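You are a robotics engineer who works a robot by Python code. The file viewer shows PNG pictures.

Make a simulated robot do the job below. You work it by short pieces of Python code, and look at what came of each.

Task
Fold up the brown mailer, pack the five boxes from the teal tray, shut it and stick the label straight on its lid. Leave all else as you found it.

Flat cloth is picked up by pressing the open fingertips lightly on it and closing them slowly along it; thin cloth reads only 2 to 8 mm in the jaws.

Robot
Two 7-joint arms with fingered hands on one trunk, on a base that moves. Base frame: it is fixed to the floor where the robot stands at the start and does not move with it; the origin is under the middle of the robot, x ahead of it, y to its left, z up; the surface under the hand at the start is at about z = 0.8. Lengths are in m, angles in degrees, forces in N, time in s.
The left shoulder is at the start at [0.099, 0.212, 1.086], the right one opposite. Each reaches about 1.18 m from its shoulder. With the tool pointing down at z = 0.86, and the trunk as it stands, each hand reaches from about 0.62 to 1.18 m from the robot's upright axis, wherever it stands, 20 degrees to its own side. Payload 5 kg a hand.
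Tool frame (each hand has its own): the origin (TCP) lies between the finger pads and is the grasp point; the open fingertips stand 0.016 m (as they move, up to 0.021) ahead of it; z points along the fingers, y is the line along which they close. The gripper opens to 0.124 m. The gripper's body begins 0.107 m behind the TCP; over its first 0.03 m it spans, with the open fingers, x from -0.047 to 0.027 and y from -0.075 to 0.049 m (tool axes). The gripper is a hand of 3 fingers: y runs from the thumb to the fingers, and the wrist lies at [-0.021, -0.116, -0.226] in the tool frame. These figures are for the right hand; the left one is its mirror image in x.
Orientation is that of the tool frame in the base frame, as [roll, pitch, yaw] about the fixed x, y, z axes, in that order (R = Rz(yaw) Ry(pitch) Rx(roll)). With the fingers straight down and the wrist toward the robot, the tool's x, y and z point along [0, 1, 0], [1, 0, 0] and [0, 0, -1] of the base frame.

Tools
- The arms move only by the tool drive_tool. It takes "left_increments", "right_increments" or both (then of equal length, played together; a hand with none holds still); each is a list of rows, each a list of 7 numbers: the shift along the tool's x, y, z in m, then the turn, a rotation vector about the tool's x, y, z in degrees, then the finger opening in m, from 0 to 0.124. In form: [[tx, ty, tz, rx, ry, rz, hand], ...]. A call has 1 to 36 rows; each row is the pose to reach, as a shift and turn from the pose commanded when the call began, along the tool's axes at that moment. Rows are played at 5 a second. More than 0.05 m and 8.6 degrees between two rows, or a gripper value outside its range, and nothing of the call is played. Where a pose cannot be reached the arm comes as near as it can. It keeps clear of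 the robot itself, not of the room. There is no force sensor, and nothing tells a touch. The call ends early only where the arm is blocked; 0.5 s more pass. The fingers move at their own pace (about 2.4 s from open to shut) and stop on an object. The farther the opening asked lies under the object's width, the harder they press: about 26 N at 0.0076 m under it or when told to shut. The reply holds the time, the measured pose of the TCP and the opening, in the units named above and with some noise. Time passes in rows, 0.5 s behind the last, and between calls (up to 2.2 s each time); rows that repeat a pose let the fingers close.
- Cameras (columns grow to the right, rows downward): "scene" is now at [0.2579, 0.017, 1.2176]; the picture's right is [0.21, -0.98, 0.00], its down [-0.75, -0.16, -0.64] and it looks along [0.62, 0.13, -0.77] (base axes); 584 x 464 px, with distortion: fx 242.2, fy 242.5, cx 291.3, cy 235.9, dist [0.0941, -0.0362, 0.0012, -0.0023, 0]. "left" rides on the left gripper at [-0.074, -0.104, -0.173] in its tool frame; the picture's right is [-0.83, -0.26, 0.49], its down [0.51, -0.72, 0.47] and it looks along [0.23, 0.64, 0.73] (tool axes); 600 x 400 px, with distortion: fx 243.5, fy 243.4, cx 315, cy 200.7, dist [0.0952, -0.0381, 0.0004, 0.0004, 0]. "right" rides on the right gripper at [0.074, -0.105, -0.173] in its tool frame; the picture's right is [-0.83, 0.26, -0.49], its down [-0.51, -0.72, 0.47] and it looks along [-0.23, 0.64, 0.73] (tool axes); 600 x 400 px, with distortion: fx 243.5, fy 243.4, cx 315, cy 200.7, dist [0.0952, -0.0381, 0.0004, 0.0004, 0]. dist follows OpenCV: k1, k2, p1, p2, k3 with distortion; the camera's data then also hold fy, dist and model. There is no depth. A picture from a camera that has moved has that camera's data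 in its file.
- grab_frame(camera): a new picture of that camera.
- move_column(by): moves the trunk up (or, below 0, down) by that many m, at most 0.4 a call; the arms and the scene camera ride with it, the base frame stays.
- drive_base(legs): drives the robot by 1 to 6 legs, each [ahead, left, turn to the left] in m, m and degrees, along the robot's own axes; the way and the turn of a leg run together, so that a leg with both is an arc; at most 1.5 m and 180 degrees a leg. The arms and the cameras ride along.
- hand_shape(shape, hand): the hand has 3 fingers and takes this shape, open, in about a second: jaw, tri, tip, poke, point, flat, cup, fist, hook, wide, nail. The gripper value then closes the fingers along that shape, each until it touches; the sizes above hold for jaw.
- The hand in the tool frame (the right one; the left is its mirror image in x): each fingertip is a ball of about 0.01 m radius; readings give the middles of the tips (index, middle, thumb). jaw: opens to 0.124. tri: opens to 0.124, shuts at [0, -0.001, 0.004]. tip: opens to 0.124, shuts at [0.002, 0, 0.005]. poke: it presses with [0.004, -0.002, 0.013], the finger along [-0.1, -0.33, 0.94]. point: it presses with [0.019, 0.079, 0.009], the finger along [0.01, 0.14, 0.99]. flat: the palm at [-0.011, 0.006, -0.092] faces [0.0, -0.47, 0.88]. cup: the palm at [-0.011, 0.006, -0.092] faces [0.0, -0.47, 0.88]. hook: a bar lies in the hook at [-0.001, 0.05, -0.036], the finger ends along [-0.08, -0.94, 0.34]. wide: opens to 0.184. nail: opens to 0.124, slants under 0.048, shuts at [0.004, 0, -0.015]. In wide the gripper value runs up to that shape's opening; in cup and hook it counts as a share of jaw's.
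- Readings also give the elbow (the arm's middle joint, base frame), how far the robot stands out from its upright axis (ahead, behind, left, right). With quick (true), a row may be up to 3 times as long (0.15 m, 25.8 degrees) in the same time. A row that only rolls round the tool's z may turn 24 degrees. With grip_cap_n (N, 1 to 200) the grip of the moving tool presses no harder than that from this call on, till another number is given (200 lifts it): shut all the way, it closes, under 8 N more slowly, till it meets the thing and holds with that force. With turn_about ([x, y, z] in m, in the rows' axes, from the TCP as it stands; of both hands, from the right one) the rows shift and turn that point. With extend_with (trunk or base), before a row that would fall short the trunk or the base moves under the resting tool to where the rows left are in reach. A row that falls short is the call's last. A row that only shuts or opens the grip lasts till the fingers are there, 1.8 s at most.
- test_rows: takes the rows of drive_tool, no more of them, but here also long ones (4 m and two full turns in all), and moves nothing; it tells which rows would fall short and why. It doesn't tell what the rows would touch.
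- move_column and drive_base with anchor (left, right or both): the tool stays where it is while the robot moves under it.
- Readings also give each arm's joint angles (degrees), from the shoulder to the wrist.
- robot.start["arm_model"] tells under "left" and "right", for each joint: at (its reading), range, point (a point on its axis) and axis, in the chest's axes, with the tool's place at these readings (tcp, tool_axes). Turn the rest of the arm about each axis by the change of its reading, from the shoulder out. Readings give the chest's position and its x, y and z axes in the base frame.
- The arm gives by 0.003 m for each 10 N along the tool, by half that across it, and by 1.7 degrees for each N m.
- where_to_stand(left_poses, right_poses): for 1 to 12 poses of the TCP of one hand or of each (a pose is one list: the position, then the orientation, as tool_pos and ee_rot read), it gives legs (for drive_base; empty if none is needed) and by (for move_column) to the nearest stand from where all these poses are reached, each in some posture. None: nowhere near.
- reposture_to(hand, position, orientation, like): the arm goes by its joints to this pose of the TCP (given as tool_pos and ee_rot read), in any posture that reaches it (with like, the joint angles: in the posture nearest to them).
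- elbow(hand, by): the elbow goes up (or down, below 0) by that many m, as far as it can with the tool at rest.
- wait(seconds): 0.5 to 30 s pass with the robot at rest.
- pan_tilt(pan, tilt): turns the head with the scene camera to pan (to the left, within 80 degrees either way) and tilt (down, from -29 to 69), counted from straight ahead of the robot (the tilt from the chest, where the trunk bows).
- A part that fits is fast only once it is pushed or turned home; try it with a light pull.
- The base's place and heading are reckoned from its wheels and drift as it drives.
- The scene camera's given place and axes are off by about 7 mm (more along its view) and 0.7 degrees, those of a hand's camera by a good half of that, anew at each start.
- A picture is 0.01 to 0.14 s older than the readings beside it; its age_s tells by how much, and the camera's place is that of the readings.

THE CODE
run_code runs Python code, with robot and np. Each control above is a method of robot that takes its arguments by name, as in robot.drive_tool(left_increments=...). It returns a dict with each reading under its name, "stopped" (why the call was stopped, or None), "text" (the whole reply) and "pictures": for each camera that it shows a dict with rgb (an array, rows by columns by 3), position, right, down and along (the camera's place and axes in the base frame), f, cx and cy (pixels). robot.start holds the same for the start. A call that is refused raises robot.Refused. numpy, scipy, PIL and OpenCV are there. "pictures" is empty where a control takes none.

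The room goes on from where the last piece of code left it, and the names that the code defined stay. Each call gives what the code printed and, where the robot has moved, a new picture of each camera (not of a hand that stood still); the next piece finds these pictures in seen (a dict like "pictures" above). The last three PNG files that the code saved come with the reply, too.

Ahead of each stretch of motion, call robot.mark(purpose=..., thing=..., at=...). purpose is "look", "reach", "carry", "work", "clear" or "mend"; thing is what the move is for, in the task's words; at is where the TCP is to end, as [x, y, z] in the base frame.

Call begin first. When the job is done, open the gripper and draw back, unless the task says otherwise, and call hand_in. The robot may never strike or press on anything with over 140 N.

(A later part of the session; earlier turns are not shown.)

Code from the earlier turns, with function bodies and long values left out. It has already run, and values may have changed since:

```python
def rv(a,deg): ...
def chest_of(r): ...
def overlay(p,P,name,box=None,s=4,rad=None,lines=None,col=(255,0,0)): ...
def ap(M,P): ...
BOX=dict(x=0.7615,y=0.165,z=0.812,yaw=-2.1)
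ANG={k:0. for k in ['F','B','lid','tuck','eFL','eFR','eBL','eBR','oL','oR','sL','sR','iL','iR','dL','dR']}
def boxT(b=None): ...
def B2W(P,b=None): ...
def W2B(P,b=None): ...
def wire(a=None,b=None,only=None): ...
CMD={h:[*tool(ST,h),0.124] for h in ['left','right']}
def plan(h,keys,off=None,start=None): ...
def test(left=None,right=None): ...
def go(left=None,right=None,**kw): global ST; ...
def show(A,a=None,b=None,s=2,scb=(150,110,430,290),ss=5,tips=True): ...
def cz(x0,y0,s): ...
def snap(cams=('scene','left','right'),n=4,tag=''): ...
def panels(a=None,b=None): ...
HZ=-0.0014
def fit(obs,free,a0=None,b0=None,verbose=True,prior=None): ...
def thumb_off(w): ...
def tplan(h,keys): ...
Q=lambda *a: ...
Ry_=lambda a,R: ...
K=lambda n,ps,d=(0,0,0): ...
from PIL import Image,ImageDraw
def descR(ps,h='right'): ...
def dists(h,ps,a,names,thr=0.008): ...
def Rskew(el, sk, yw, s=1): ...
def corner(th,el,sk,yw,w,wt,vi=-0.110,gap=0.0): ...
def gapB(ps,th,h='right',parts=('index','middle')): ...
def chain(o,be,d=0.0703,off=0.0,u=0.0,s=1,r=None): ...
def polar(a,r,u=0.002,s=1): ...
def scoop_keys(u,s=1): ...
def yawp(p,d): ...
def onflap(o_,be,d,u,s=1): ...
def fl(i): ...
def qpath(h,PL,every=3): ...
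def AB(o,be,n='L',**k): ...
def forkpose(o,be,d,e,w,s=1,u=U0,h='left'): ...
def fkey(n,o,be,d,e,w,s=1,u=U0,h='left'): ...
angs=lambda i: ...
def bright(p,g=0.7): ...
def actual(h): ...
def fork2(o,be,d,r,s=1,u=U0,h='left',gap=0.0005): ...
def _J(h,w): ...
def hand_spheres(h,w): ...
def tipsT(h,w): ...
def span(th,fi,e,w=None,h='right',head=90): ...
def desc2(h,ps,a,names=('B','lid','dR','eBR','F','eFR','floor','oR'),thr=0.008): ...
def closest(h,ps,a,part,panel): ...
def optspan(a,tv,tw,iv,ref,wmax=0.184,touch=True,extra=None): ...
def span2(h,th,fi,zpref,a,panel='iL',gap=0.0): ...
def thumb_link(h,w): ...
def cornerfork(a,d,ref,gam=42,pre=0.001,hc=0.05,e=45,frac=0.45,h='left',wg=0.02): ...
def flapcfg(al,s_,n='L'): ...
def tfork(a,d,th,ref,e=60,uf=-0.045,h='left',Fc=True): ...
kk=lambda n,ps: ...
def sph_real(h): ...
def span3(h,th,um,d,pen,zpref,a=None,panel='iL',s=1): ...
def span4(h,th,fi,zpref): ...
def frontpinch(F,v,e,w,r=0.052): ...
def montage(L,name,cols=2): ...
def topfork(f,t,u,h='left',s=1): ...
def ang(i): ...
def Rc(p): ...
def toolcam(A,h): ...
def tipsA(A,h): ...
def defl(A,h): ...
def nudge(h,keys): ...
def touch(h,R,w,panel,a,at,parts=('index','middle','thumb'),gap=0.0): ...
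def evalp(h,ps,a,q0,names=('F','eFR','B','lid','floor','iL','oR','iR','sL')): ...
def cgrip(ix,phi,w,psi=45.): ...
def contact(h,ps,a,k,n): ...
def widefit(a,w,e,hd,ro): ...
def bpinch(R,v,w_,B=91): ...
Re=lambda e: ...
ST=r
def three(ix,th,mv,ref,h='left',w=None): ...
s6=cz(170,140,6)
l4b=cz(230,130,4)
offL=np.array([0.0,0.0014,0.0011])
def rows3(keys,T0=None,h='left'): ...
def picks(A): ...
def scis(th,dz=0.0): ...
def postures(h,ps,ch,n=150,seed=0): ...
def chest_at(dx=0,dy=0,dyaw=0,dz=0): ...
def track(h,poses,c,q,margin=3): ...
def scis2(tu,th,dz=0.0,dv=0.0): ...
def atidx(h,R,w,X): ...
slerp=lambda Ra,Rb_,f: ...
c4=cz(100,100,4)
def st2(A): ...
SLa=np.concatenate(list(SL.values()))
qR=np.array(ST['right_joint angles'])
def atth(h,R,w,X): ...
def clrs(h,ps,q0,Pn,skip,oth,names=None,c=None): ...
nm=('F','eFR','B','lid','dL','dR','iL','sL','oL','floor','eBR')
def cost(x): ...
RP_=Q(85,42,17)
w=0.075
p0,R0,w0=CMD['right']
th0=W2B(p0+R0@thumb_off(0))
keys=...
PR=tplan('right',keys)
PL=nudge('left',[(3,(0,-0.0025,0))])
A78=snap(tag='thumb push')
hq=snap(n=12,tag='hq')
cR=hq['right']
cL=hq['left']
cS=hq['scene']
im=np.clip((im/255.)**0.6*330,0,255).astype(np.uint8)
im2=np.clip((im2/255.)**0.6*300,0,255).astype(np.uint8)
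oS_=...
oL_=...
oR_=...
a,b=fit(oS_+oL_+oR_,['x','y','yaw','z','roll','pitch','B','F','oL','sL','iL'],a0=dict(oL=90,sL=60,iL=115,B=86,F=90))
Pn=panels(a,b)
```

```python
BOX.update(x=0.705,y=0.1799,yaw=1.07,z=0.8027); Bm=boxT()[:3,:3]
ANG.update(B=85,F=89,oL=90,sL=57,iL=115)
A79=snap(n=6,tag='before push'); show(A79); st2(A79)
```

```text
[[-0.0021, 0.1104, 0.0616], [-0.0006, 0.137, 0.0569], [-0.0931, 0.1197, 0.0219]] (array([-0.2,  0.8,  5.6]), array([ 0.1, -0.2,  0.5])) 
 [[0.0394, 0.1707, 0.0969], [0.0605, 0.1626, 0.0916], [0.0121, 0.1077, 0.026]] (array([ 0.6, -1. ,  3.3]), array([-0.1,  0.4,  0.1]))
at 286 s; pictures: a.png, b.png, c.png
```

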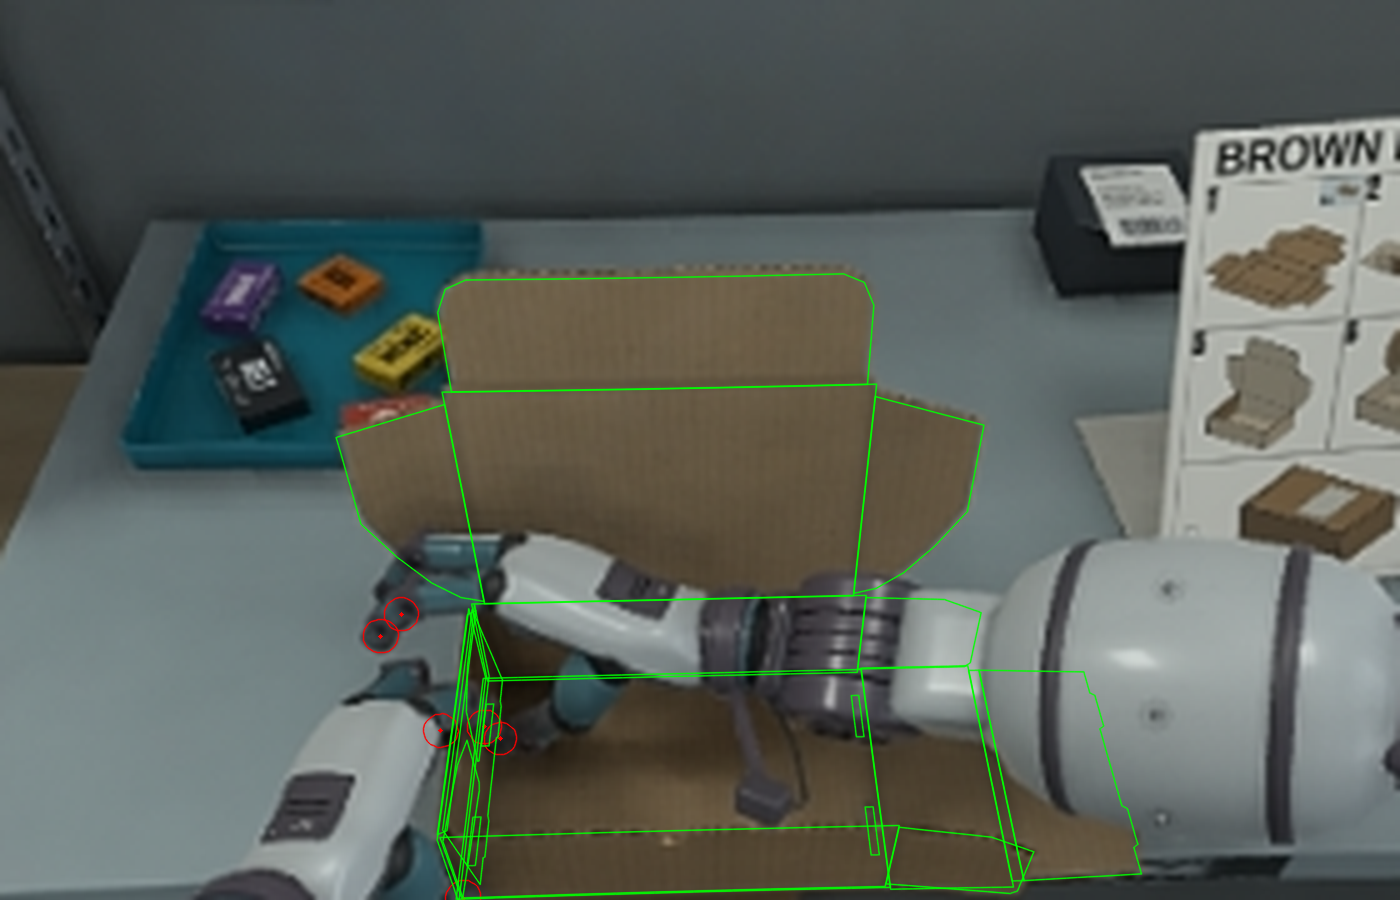

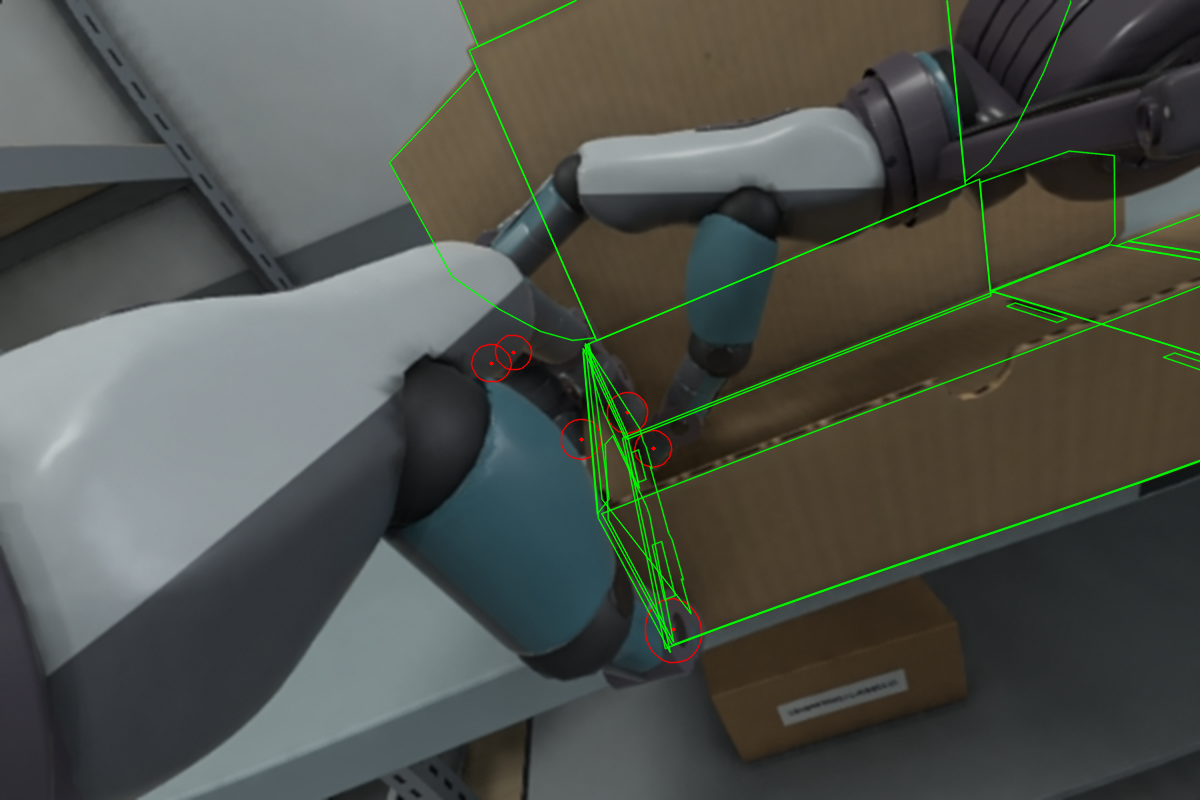

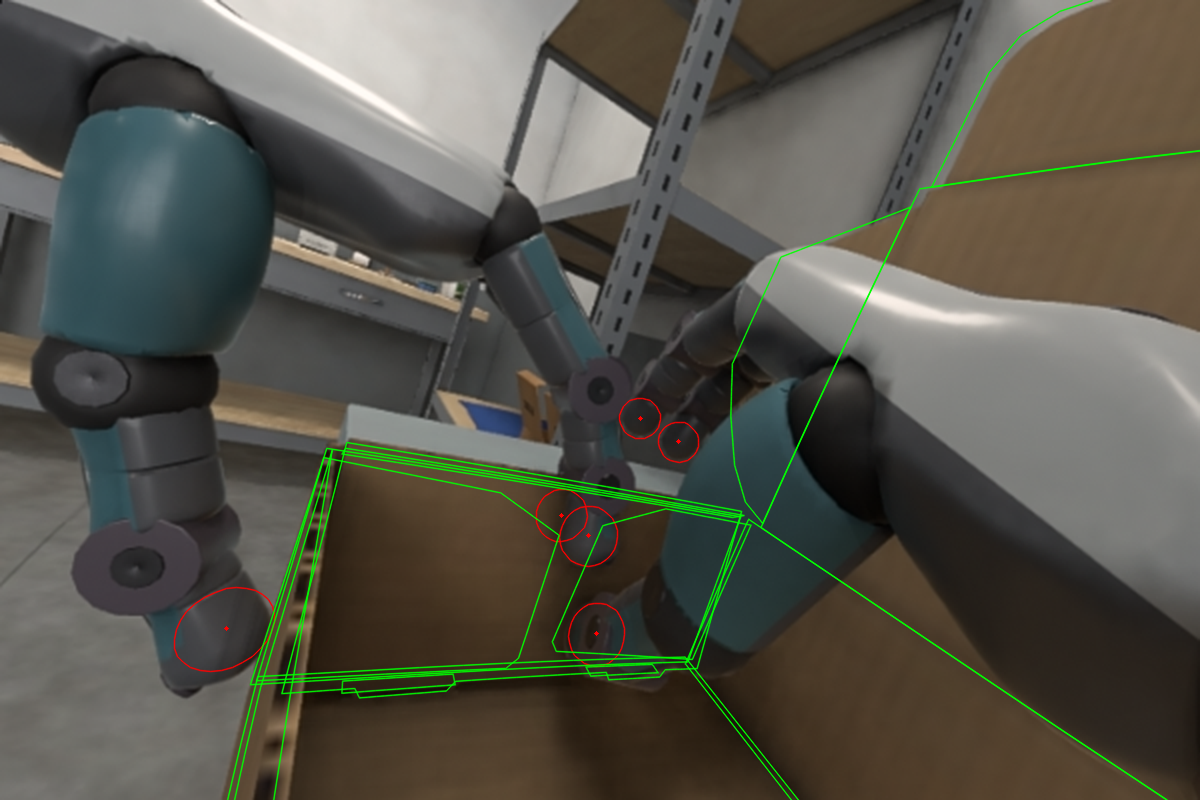

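```python
def rview(A,name='c.png',box=(130,190,400,380),s=5,g=2.6,lines=None,cam='right'):
    im=overlay(A[cam],None,None,box,s,lines=None).astype(float)
    im=np.clip(255*(im/255*g)**0.9,0,255).astype(np.uint8)
    Image.fromarray(im).save(name); return im
A79=snap(n=16,tag='hq'); rview(A79)
print(ST['text'])
```

```text
time_s: 286.3
left_tool_pos: [0.6537, 0.3005, 0.8467]
left_ee_rot: [155.9, 12.8, 86.4]
left_width: 0.0795
left_shape: jaw
left_fingertips: [[-0.0098, 0.0505, 0.0059], [0.0173, 0.0503, 0.0044], [0.0005, -0.0487, 0.0035]]
left_joint angles: [48.5, 59.9, -71.8, 132.2, 162.5, 59.9, -83.7]
left_elbow: [0.2915, 0.7685, 1.0779]
right_tool_pos: [0.7335, 0.3165, 0.8683]
right_ee_rot: [133.4, -12.9, 163.0]
right_width: 0.0776
right_shape: jaw
right_fingertips: [[0.0087, 0.0472, 0.005], [-0.0145, 0.0464, 0.0043], [-0.001, -0.051, 0.0039]]
right_joint angles: [79.6, 34.4, -95.9, 95.1, 32.5, 15.0, 40.3]
right_elbow: [0.5103, -0.2932, 1.0971]
left joints allow a turn about the tool's z of: [300.0, -10.0]
right joints allow a turn about the tool's z of: [150.0, -210.0]
trunk travel left (down, up): [-0.497, 0.067]
robot x, y, heading: [0.1011, 0.1593, 0.2]
stands out: [0.686, 0.26, 0.691, 0.535]
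chest position: [0.1335, 0.1604, 1.3168]
chest axes: [[0.9398, 0.0, -0.3419], [0.0002, 1.0, 0.0004], [0.3419, -0.0005, 0.9397]]
head pan, tilt: [0.0, 50.4]
at 286 s; pictures: c.png
```

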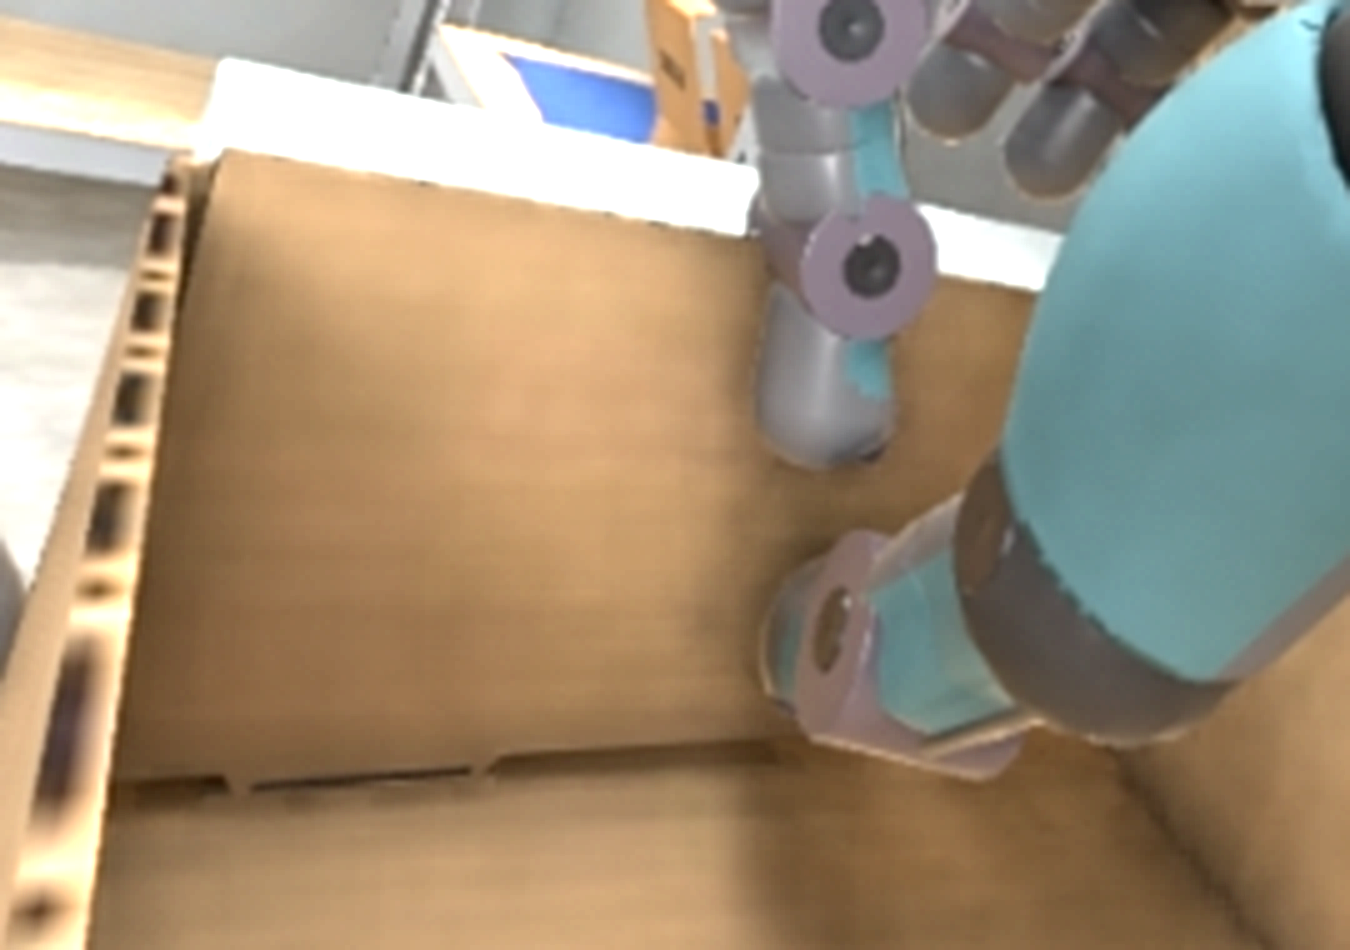

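```python
PR=nudge('right',[(4,(0,0.005,-0.001))]); PL=nudge('left',[(4,(0,-0.0015,0))])
robot.mark(purpose='work',thing='left inner wall of the mailer',at=PR[-1][0].tolist())
r=go(PL,PR)
A80=snap(n=12,tag='push'); st2(A80); show(A80); rview(A80)
```

```text
left pos [0.6536 0.3006 0.8466] err mm [0.4 3.3 4.9] rot err [ 0.1 -0.2  0.9] w 0.0795 jaw q [ 48.  60. -72. 132. 162.  60. -84.] elb [0.29 0.77 1.08]
right pos [0.7335 0.3205 0.8662] err mm [ 2.1 -1.8  2.9] rot err [-0.3  0.2  0. ] w 0.075 jaw q [ 80.  34. -96.  95.  32.  15.  40.] elb [ 0.51 -0.29  1.09]
t 287.7 stopped None
["left joints allow a turn about the tool's z of: [300.0, -10.0]", "right joints allow a turn about the tool's z of: [150.0, -210.0]"]
[[-0.0026, 0.1113, 0.0597], [-0.0007, 0.1389, 0.0549], [-0.0937, 0.1199, 0.02]] (array([-0.9,  2.9,  3.7]), array([ 0.1, -0.2,  1. ])) 
 [[0.0408, 0.1747, 0.0958], [0.0619, 0.1666, 0.0906], [0.014, 0.1125, 0.0272]] (array([ 2. , -2.1,  3.4]), array([-0.4,  0.3,  0. ]))
at 288 s; pictures: scene, right, a.png, b.png, c.png
```

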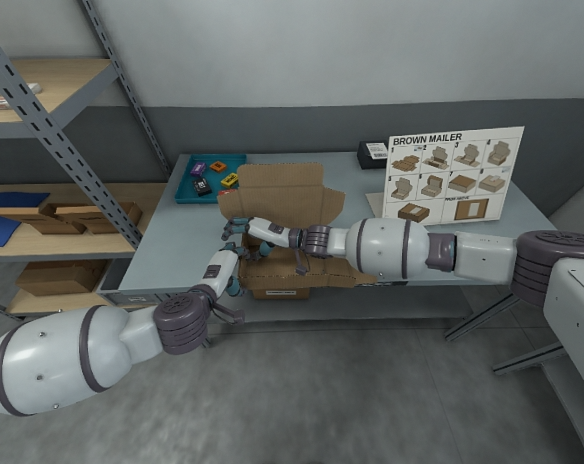

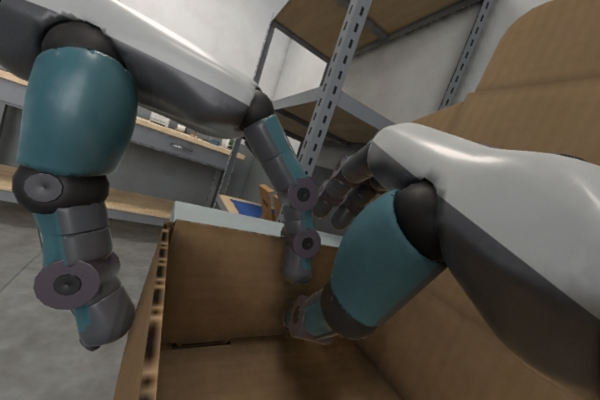

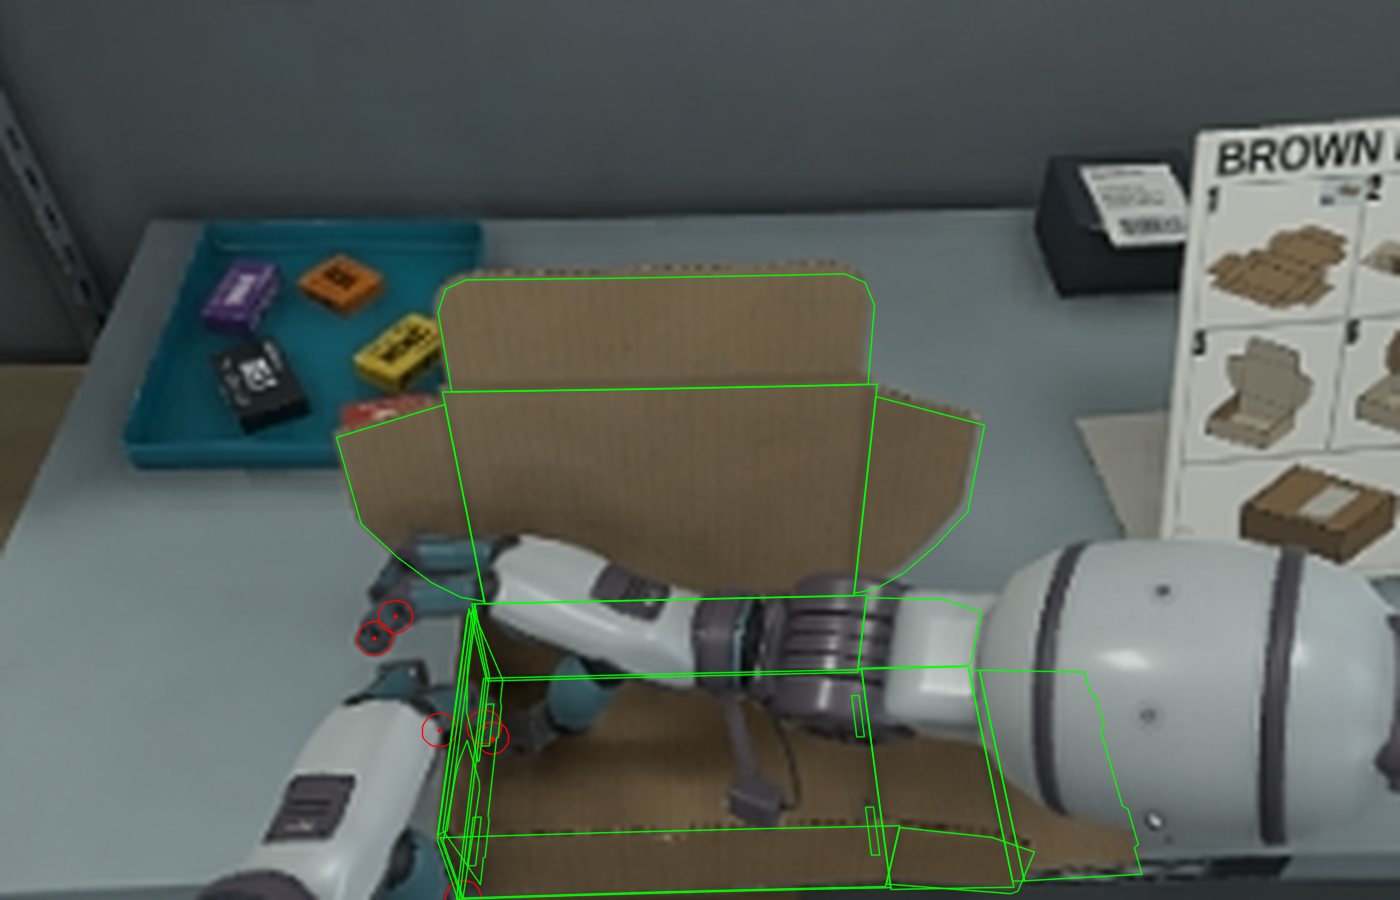

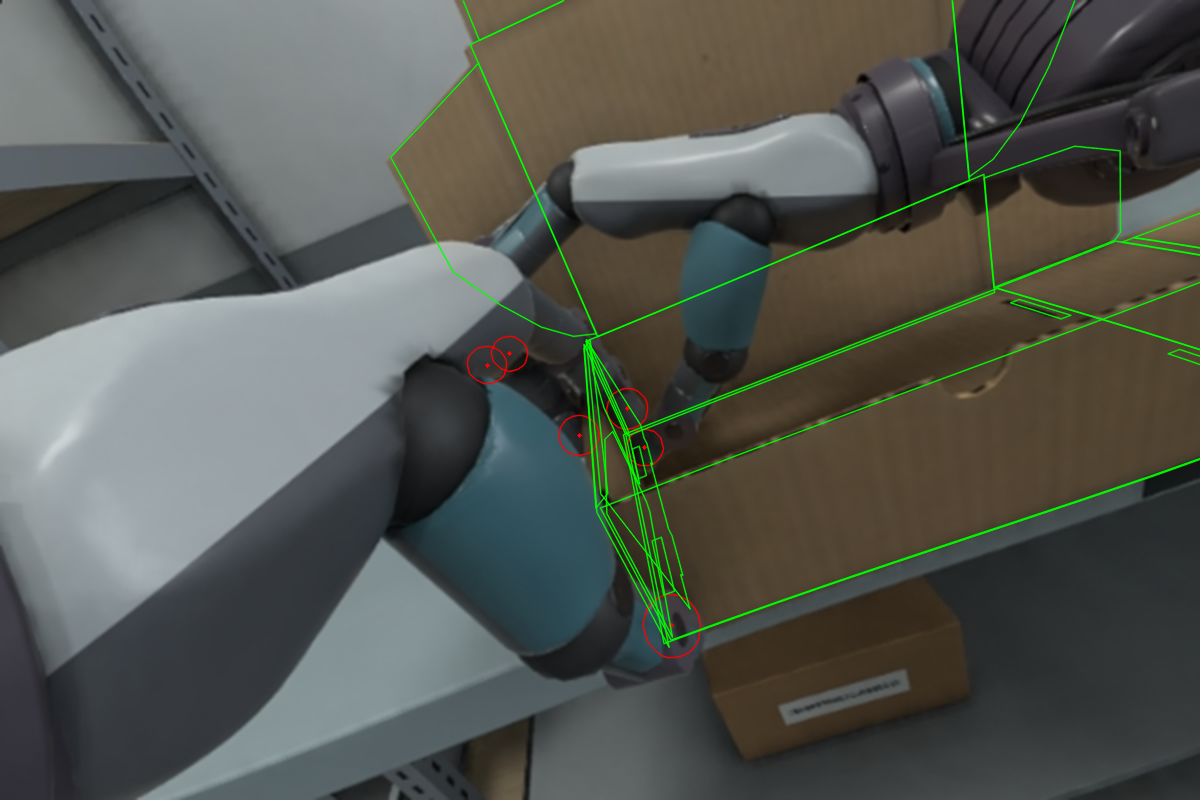

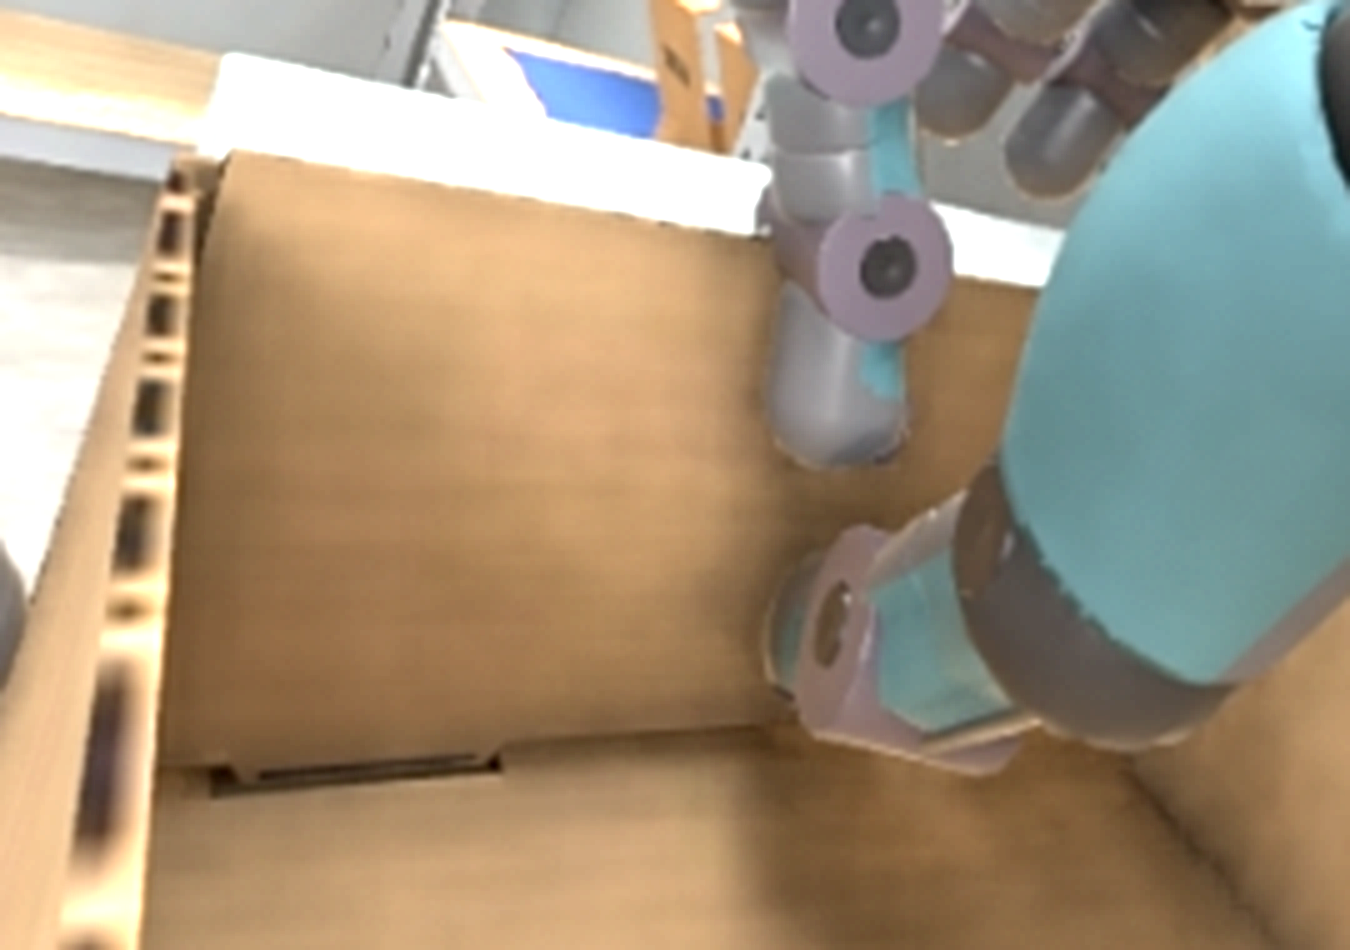

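```python
z5=cz(130,190,5); p=A80['right']
obs=[(p,'floor',(-0.06,0.12,0.0),z5(213,798)),(p,'floor',(-0.0265,0.12,0.0),z5(503,771)),
 (p,'iL',(-0.079,0.209,-0.0027),z5(232,152)),
 (p,'iL',((-0.079,0.209,-0.0027),(0.079,0.209,-0.0027)),z5(700,232)),
 (p,'iL',((-0.079,0.209,-0.0027),(0.079,0.209,-0.0027)),z5(1000,285)),
 (p,'iL',(-0.029,0.2793,-0.0027),z5(502,744)),(p,'iL',(-0.058,0.2793,-0.0027),z5(229,766)),
 (p,'iL',((-0.029,0.2793,-0.0027),(0.029,0.2793,-0.0027)),z5(760,724)),
 (p,'iL',(-0.056,0.2822,-0.0027),z5(245,787)),(p,'iL',(-0.031,0.2822,-0.0027),z5(483,765))]
a,b=fit(obs,['x','y','z','yaw','sL','iL'],prior=0.03)
print(HZ)
for uv in [(-0.043,0.2822),(0.043,0.2822),(0,0.2793),(0,0.209)]:
    print(uv,[W2B(ap(panels(a,b)['iL'][0],np.array([[*uv,w]])),b).round(4) for w in (0,-0.0027)])
im=overlay(bright(p),None,'c.png',(130,190,400,380),5,lines=wire(a,b))
overlay(bright(bright(p)),None,'b.png',(160,320,300,370),10)
```

```text
{'x': (np.float64(0.7089), np.float64(1.9)), 'y': (np.float64(0.1772), np.float64(2.8)), 'z': (np.float64(0.8061), np.float64(2.2)), 'yaw': (np.float64(2.2338), np.float64(0.9)), 'sL': (np.float64(60.9), np.float64(11.1)), 'iL': (np.float64(117.0), np.float64(9.4))}
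res [0.2 0.4 1.4 0.2 0.3 0.6 3.2 0.2 2.3 1.4]
-0.0014
(-0.043, 0.2822) [array([[-0.043 ,  0.1215,  0.0018]]), array([[-0.043 ,  0.1188,  0.0019]])]
(0.043, 0.2822) [array([[0.043 , 0.1215, 0.0018]]), array([[0.043 , 0.1188, 0.0019]])]
(0, 0.2793) [array([[0.    , 0.1217, 0.0047]]), array([[0.    , 0.119 , 0.0048]])]
(0, 0.209) [array([[0.    , 0.1243, 0.075 ]]), array([[0.    , 0.1216, 0.0751]])]
at 288 s; pictures: c.png, b.png
```

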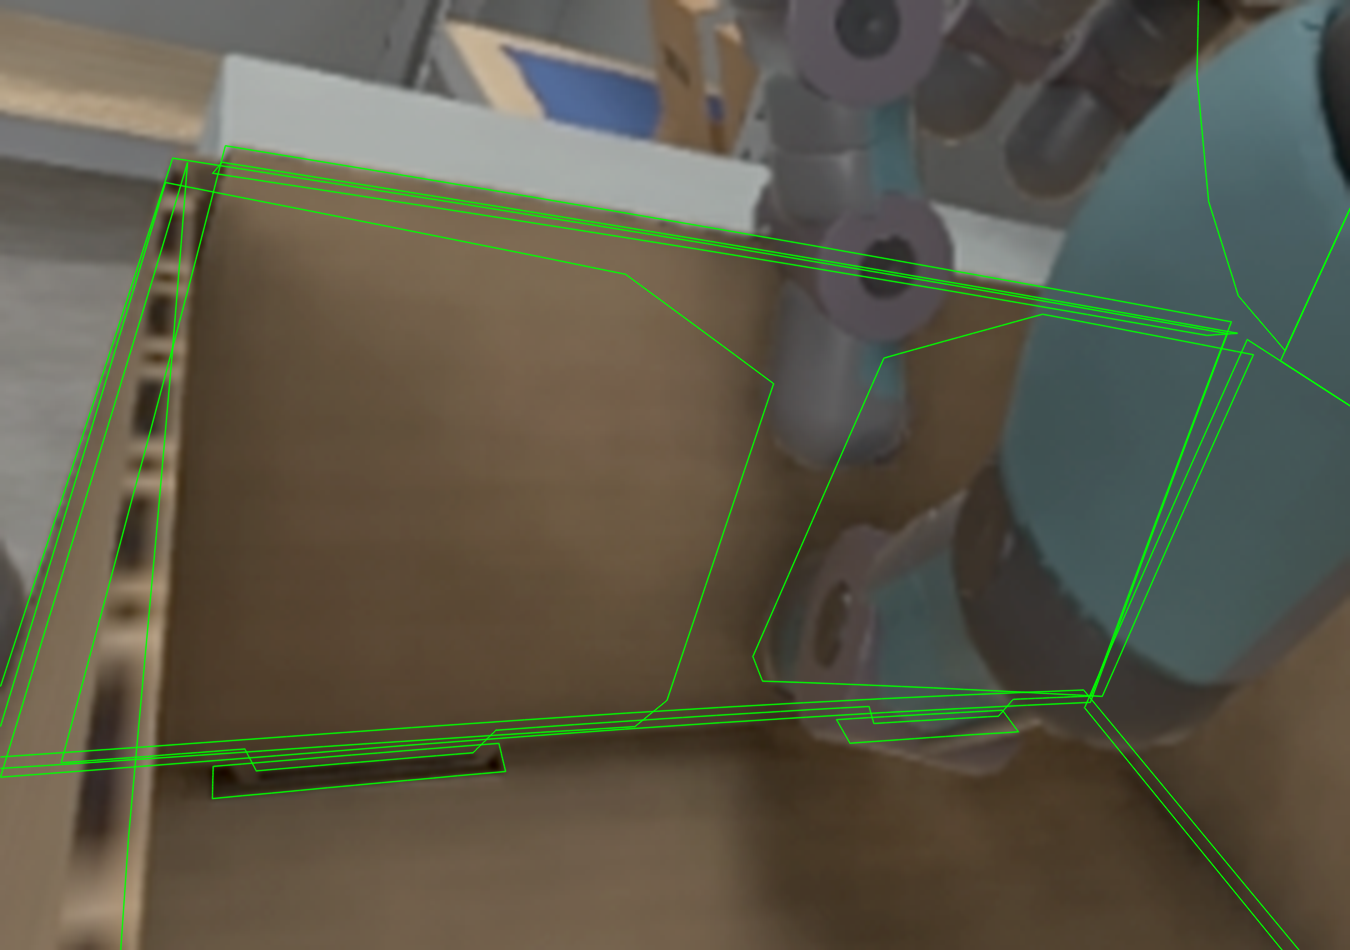

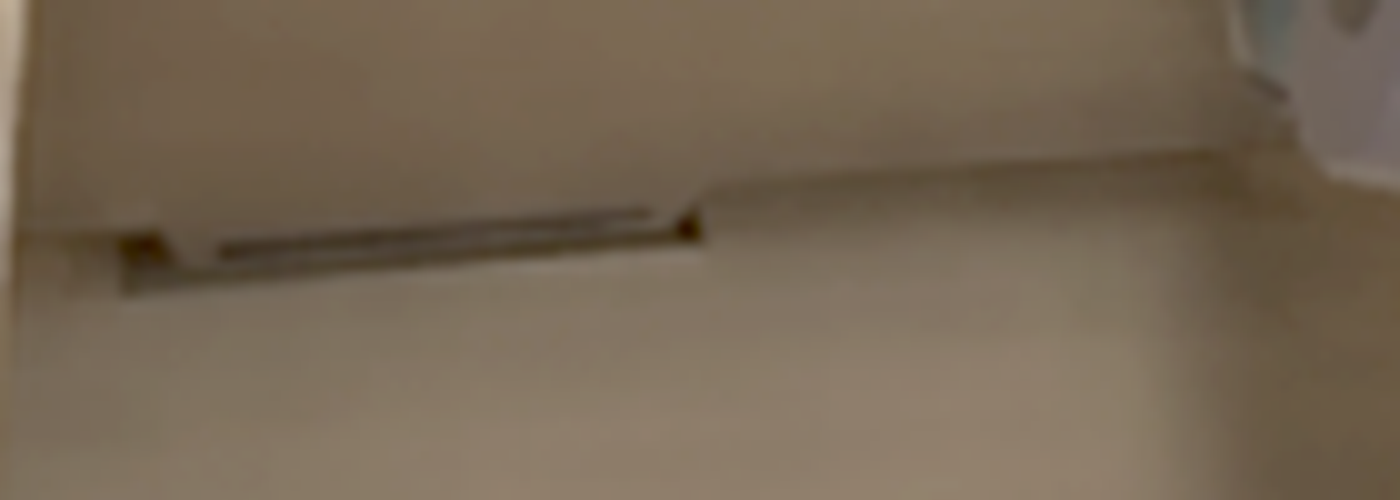

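```python
PR=nudge('right',[(4,(0,0.001,-0.004))]); PL=nudge('left',[(4,(0,0.0,-0.005))])
robot.mark(purpose='work',thing='left inner wall of the mailer',at=PL[-1][0].tolist())
r=go(PL,PR)
A81=snap(n=12,tag='press'); st2(A81); rview(A81); overlay(bright(bright(A81['right'])),None,'b.png',(160,320,300,370),10)
```

```text
left pos [0.653  0.3005 0.844 ] err mm [-0.2  3.2  7.3] rot err [ 0.2 -0.6  1.1] w 0.0795 jaw q [ 48.  60. -72. 132. 161.  60. -83.] elb [0.29 0.77 1.07]
right pos [0.7334 0.3206 0.8644] err mm [ 2.  -2.7  5.1] rot err [-0.4  0.3 -0. ] w 0.0741 jaw q [ 80.  34. -96.  95.  32.  15.  40.] elb [ 0.51 -0.29  1.09]
t 288.9 stopped None
["left joints allow a turn about the tool's z of: [300.0, -10.0]", "right joints allow a turn about the tool's z of: [150.0, -210.0]"]
[[-0.0023, 0.1123, 0.0591], [-0.0003, 0.1392, 0.0537], [-0.093, 0.1202, 0.0179]] (array([-0.4,  3.1,  7. ]), array([ 0.1, -0.7,  1. ])) 
 [[0.0403, 0.1745, 0.0934], [0.0615, 0.1665, 0.0882], [0.0132, 0.113, 0.0251]] (array([ 1.6, -3.3,  5. ]), array([-0.3,  0.2,  0.1]))
at 289 s; pictures: scene, c.png, b.png
```

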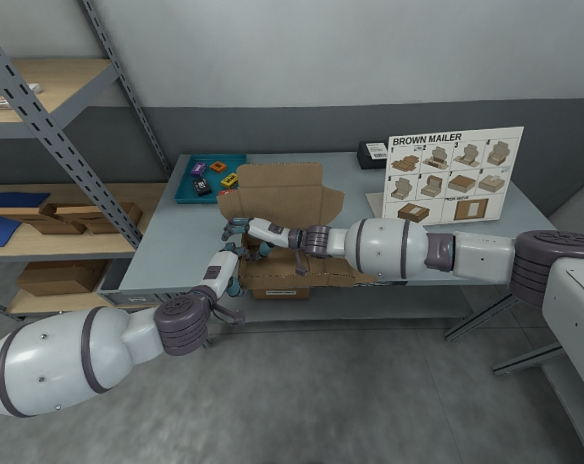

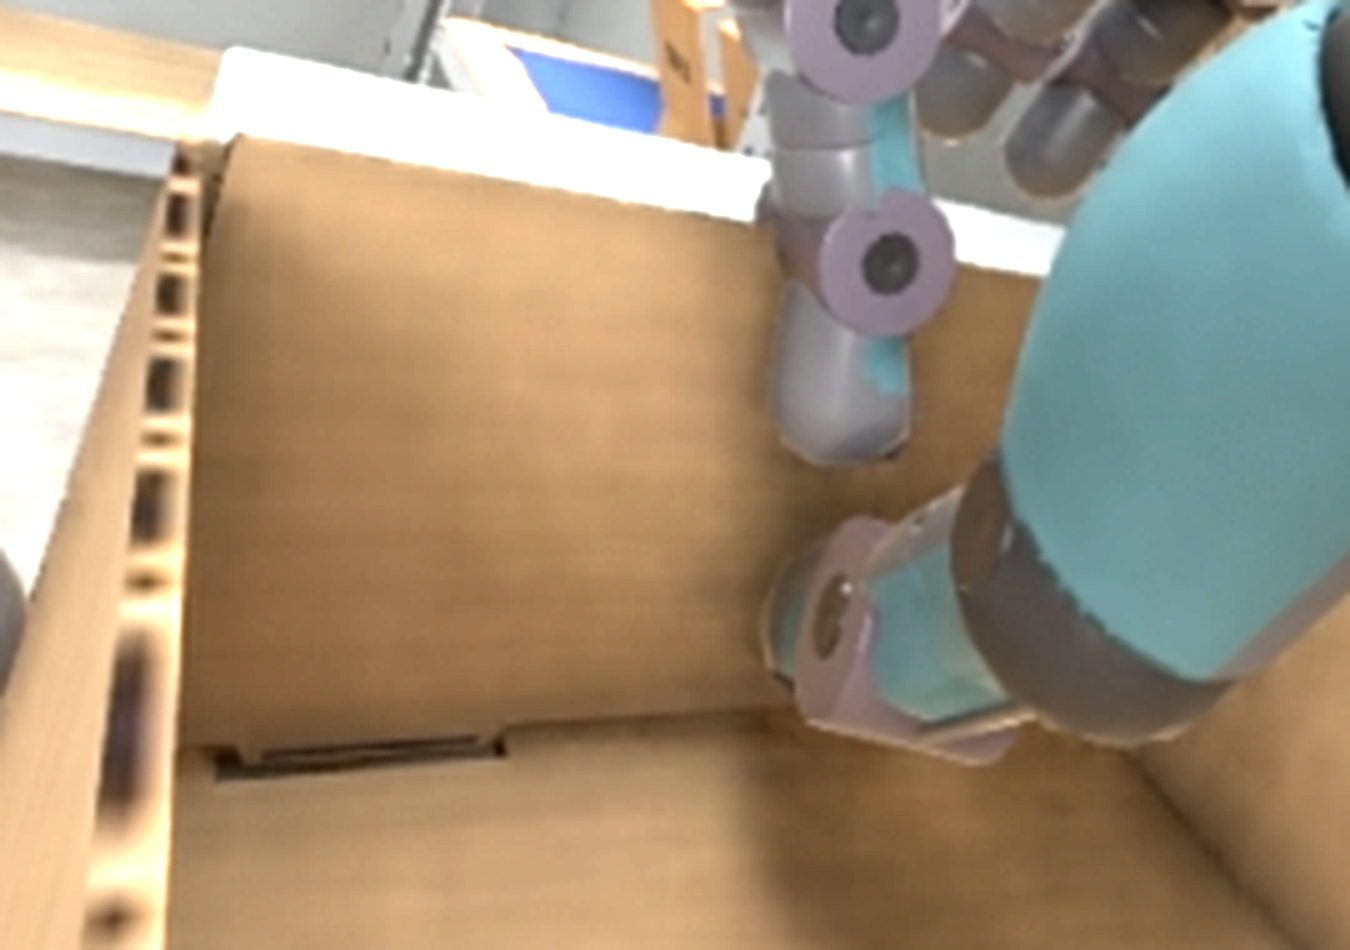

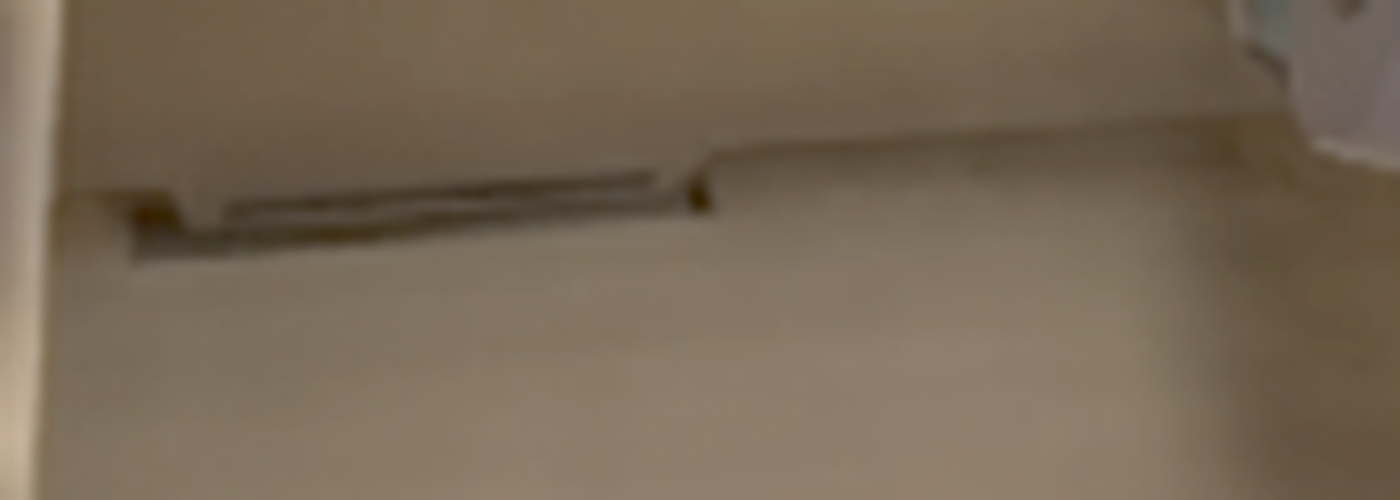

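```python
print(Bm.T@CMD['left'][1]); print(W2B(CMD['left'][0]),CMD['left'][2])
```

```text
[[ 0.0905  0.9185  0.3849]
 [ 0.9711  0.0044 -0.2387]
 [-0.221   0.3954 -0.8915]]
[-0.0496  0.1183  0.034 ] 0.093
at 289 s; pictures: none, as the robot has not moved
```

```python
R0=CMD['left'][1]; ux=Bm[:,0]
def ridgepose(rot,idx,w=0.098):
    R=rv(ux,-rot+1e-9)@R0; return [B2W(idx)-R@tipsT('left',w)[0]-offL,R,w]
Ks=[(3,ridgepose(0,(0.001,0.1115,0.068),0.098)),(2,ridgepose(3,(0.001,0.1115,0.078))),(2,ridgepose(16,(0.001,0.1145,0.0855))),(3,ridgepose(31,(0.001,0.1205,0.0885)))]
PL=plan('left',[(n,*ps) for n,ps in Ks])
for ps in PL: print(W2B(tipsT('left',ps[2])@ps[1].T+ps[0]+offL).round(4).tolist())
ch=chest_of(ST); q=np.array(ST['left_joint angles'])
for q_,e,ea in track('left',PL,ch,q): print(q_.round(0),round(e,4),round(ea,2))
test(PL)
```

```text
[[0.002, 0.1112, 0.0591], [0.0043, 0.1349, 0.0535], [-0.1036, 0.1193, 0.013]]
[[0.0013, 0.1114, 0.0636], [0.0036, 0.1352, 0.058], [-0.106, 0.1196, 0.0168]]
[[0.001, 0.1115, 0.068], [0.0033, 0.1352, 0.0624], [-0.107, 0.1196, 0.021]]
[[0.001, 0.1115, 0.0731], [0.0033, 0.1351, 0.0671], [-0.107, 0.1188, 0.026]]
[[0.001, 0.1115, 0.078], [0.0033, 0.1349, 0.0712], [-0.107, 0.1172, 0.0307]]
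[[0.001, 0.1124, 0.0824], [0.0033, 0.135, 0.0733], [-0.107, 0.1135, 0.0347]]
[[0.001, 0.1145, 0.0855], [0.0033, 0.1358, 0.0736], [-0.107, 0.1094, 0.0381]]
[[0.001, 0.1167, 0.0871], [0.0033, 0.1368, 0.0732], [-0.107, 0.107, 0.0405]]
[[0.001, 0.1187, 0.0882], [0.0033, 0.1375, 0.0726], [-0.107, 0.1049, 0.0426]]
[[0.001, 0.1205, 0.0885], [0.0033, 0.138, 0.0715], [-0.107, 0.1033, 0.044]]
[ 58.  61. -83. 132. 161.  61. -78.] 0.0 0.0
[ 62.  61. -87. 132. 161.  62. -76.] 0.0 0.0
[ 67.  62. -93. 133. 161.  63. -73.] 0.0 0.0
[ 70.  62. -96. 133. 161.  63. -71.] 0.0 0.0
[ 69.  63. -95. 134. 160.  61. -69.] 0.0 0.0
[ 68.  64. -94. 133. 158.  57. -63.] 0.0 0.0
[ 65.  66. -92. 132. 153.  51. -54.] 0.0 0.0
[ 63.  67. -91. 131. 148.  48. -46.] 0.0 0.0
[ 61.  67. -90. 129. 143.  45. -39.] 0.0 0.0
[ 59.  68. -88. 128. 138.  43. -31.] 0.0 0.0
left 10 rows, max step [0.005 7.31 ]
every row is in reach
left fingertips at the last pose, as now bent (base frame): [[0.698, 0.296, 0.89], [0.698, 0.317, 0.871], [0.606, 0.282, 0.85]]
at 289 s; pictures: scene
```

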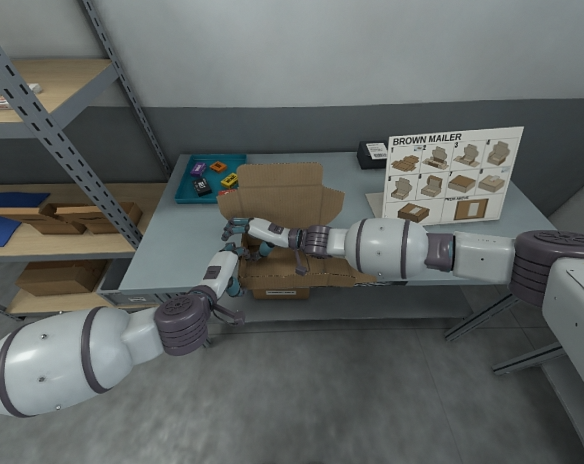

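```python
Ks=[(3,ridgepose(0,(0.000,0.1118,0.068),0.098)),(2,ridgepose(3,(0.000,0.1118,0.078))),(2,ridgepose(16,(0.000,0.1145,0.0855))),(3,ridgepose(31,(0.000,0.120,0.0875))),(2,ridgepose(32,(0.0,0.120,0.083)))]
PL=plan('left',[(n,*ps) for n,ps in Ks])
robot.mark(purpose='work',thing='top of the left inner wall',at=PL[-1][0].tolist())
r=go(PL)
A82=snap(n=12,tag='index on ridge'); st2(A82); show(A82); rview(A82)
```

```text
left pos [0.6506 0.2975 0.8617] err mm [ 2.7  3.3 -0.4] rot err [0.8 0.8 1.1] w 0.1019 jaw q [ 35.  64. -60. 128. 145.  37. -45.] elb [0.23 0.79 1.08]
right pos [0.7321 0.3247 0.8608] err mm [0.7 1.4 1.5] rot err [0.1 0.4 0.1] w 0.0754 jaw q [ 79.  34. -95.  94.  32.  15.  40.] elb [ 0.51 -0.28  1.09]
t 291.9 stopped None
["left joints allow a turn about the tool's z of: [30.0, -20.0]"]
[[-0.0036, 0.118, 0.0783], [0.0083, 0.1422, 0.0634], [-0.1082, 0.1013, 0.0359]] (array([ 0.4,  2.6, -2.1]), array([0.9, 0.7, 1. ])) 
 [[0.0396, 0.1785, 0.0908], [0.0607, 0.1704, 0.0855], [0.0112, 0.1151, 0.0205]] (array([0.7, 0.9, 2.2]), array([0.1, 0.4, 0. ]))
at 292 s; pictures: scene, right, left, a.png, b.png, c.png
```

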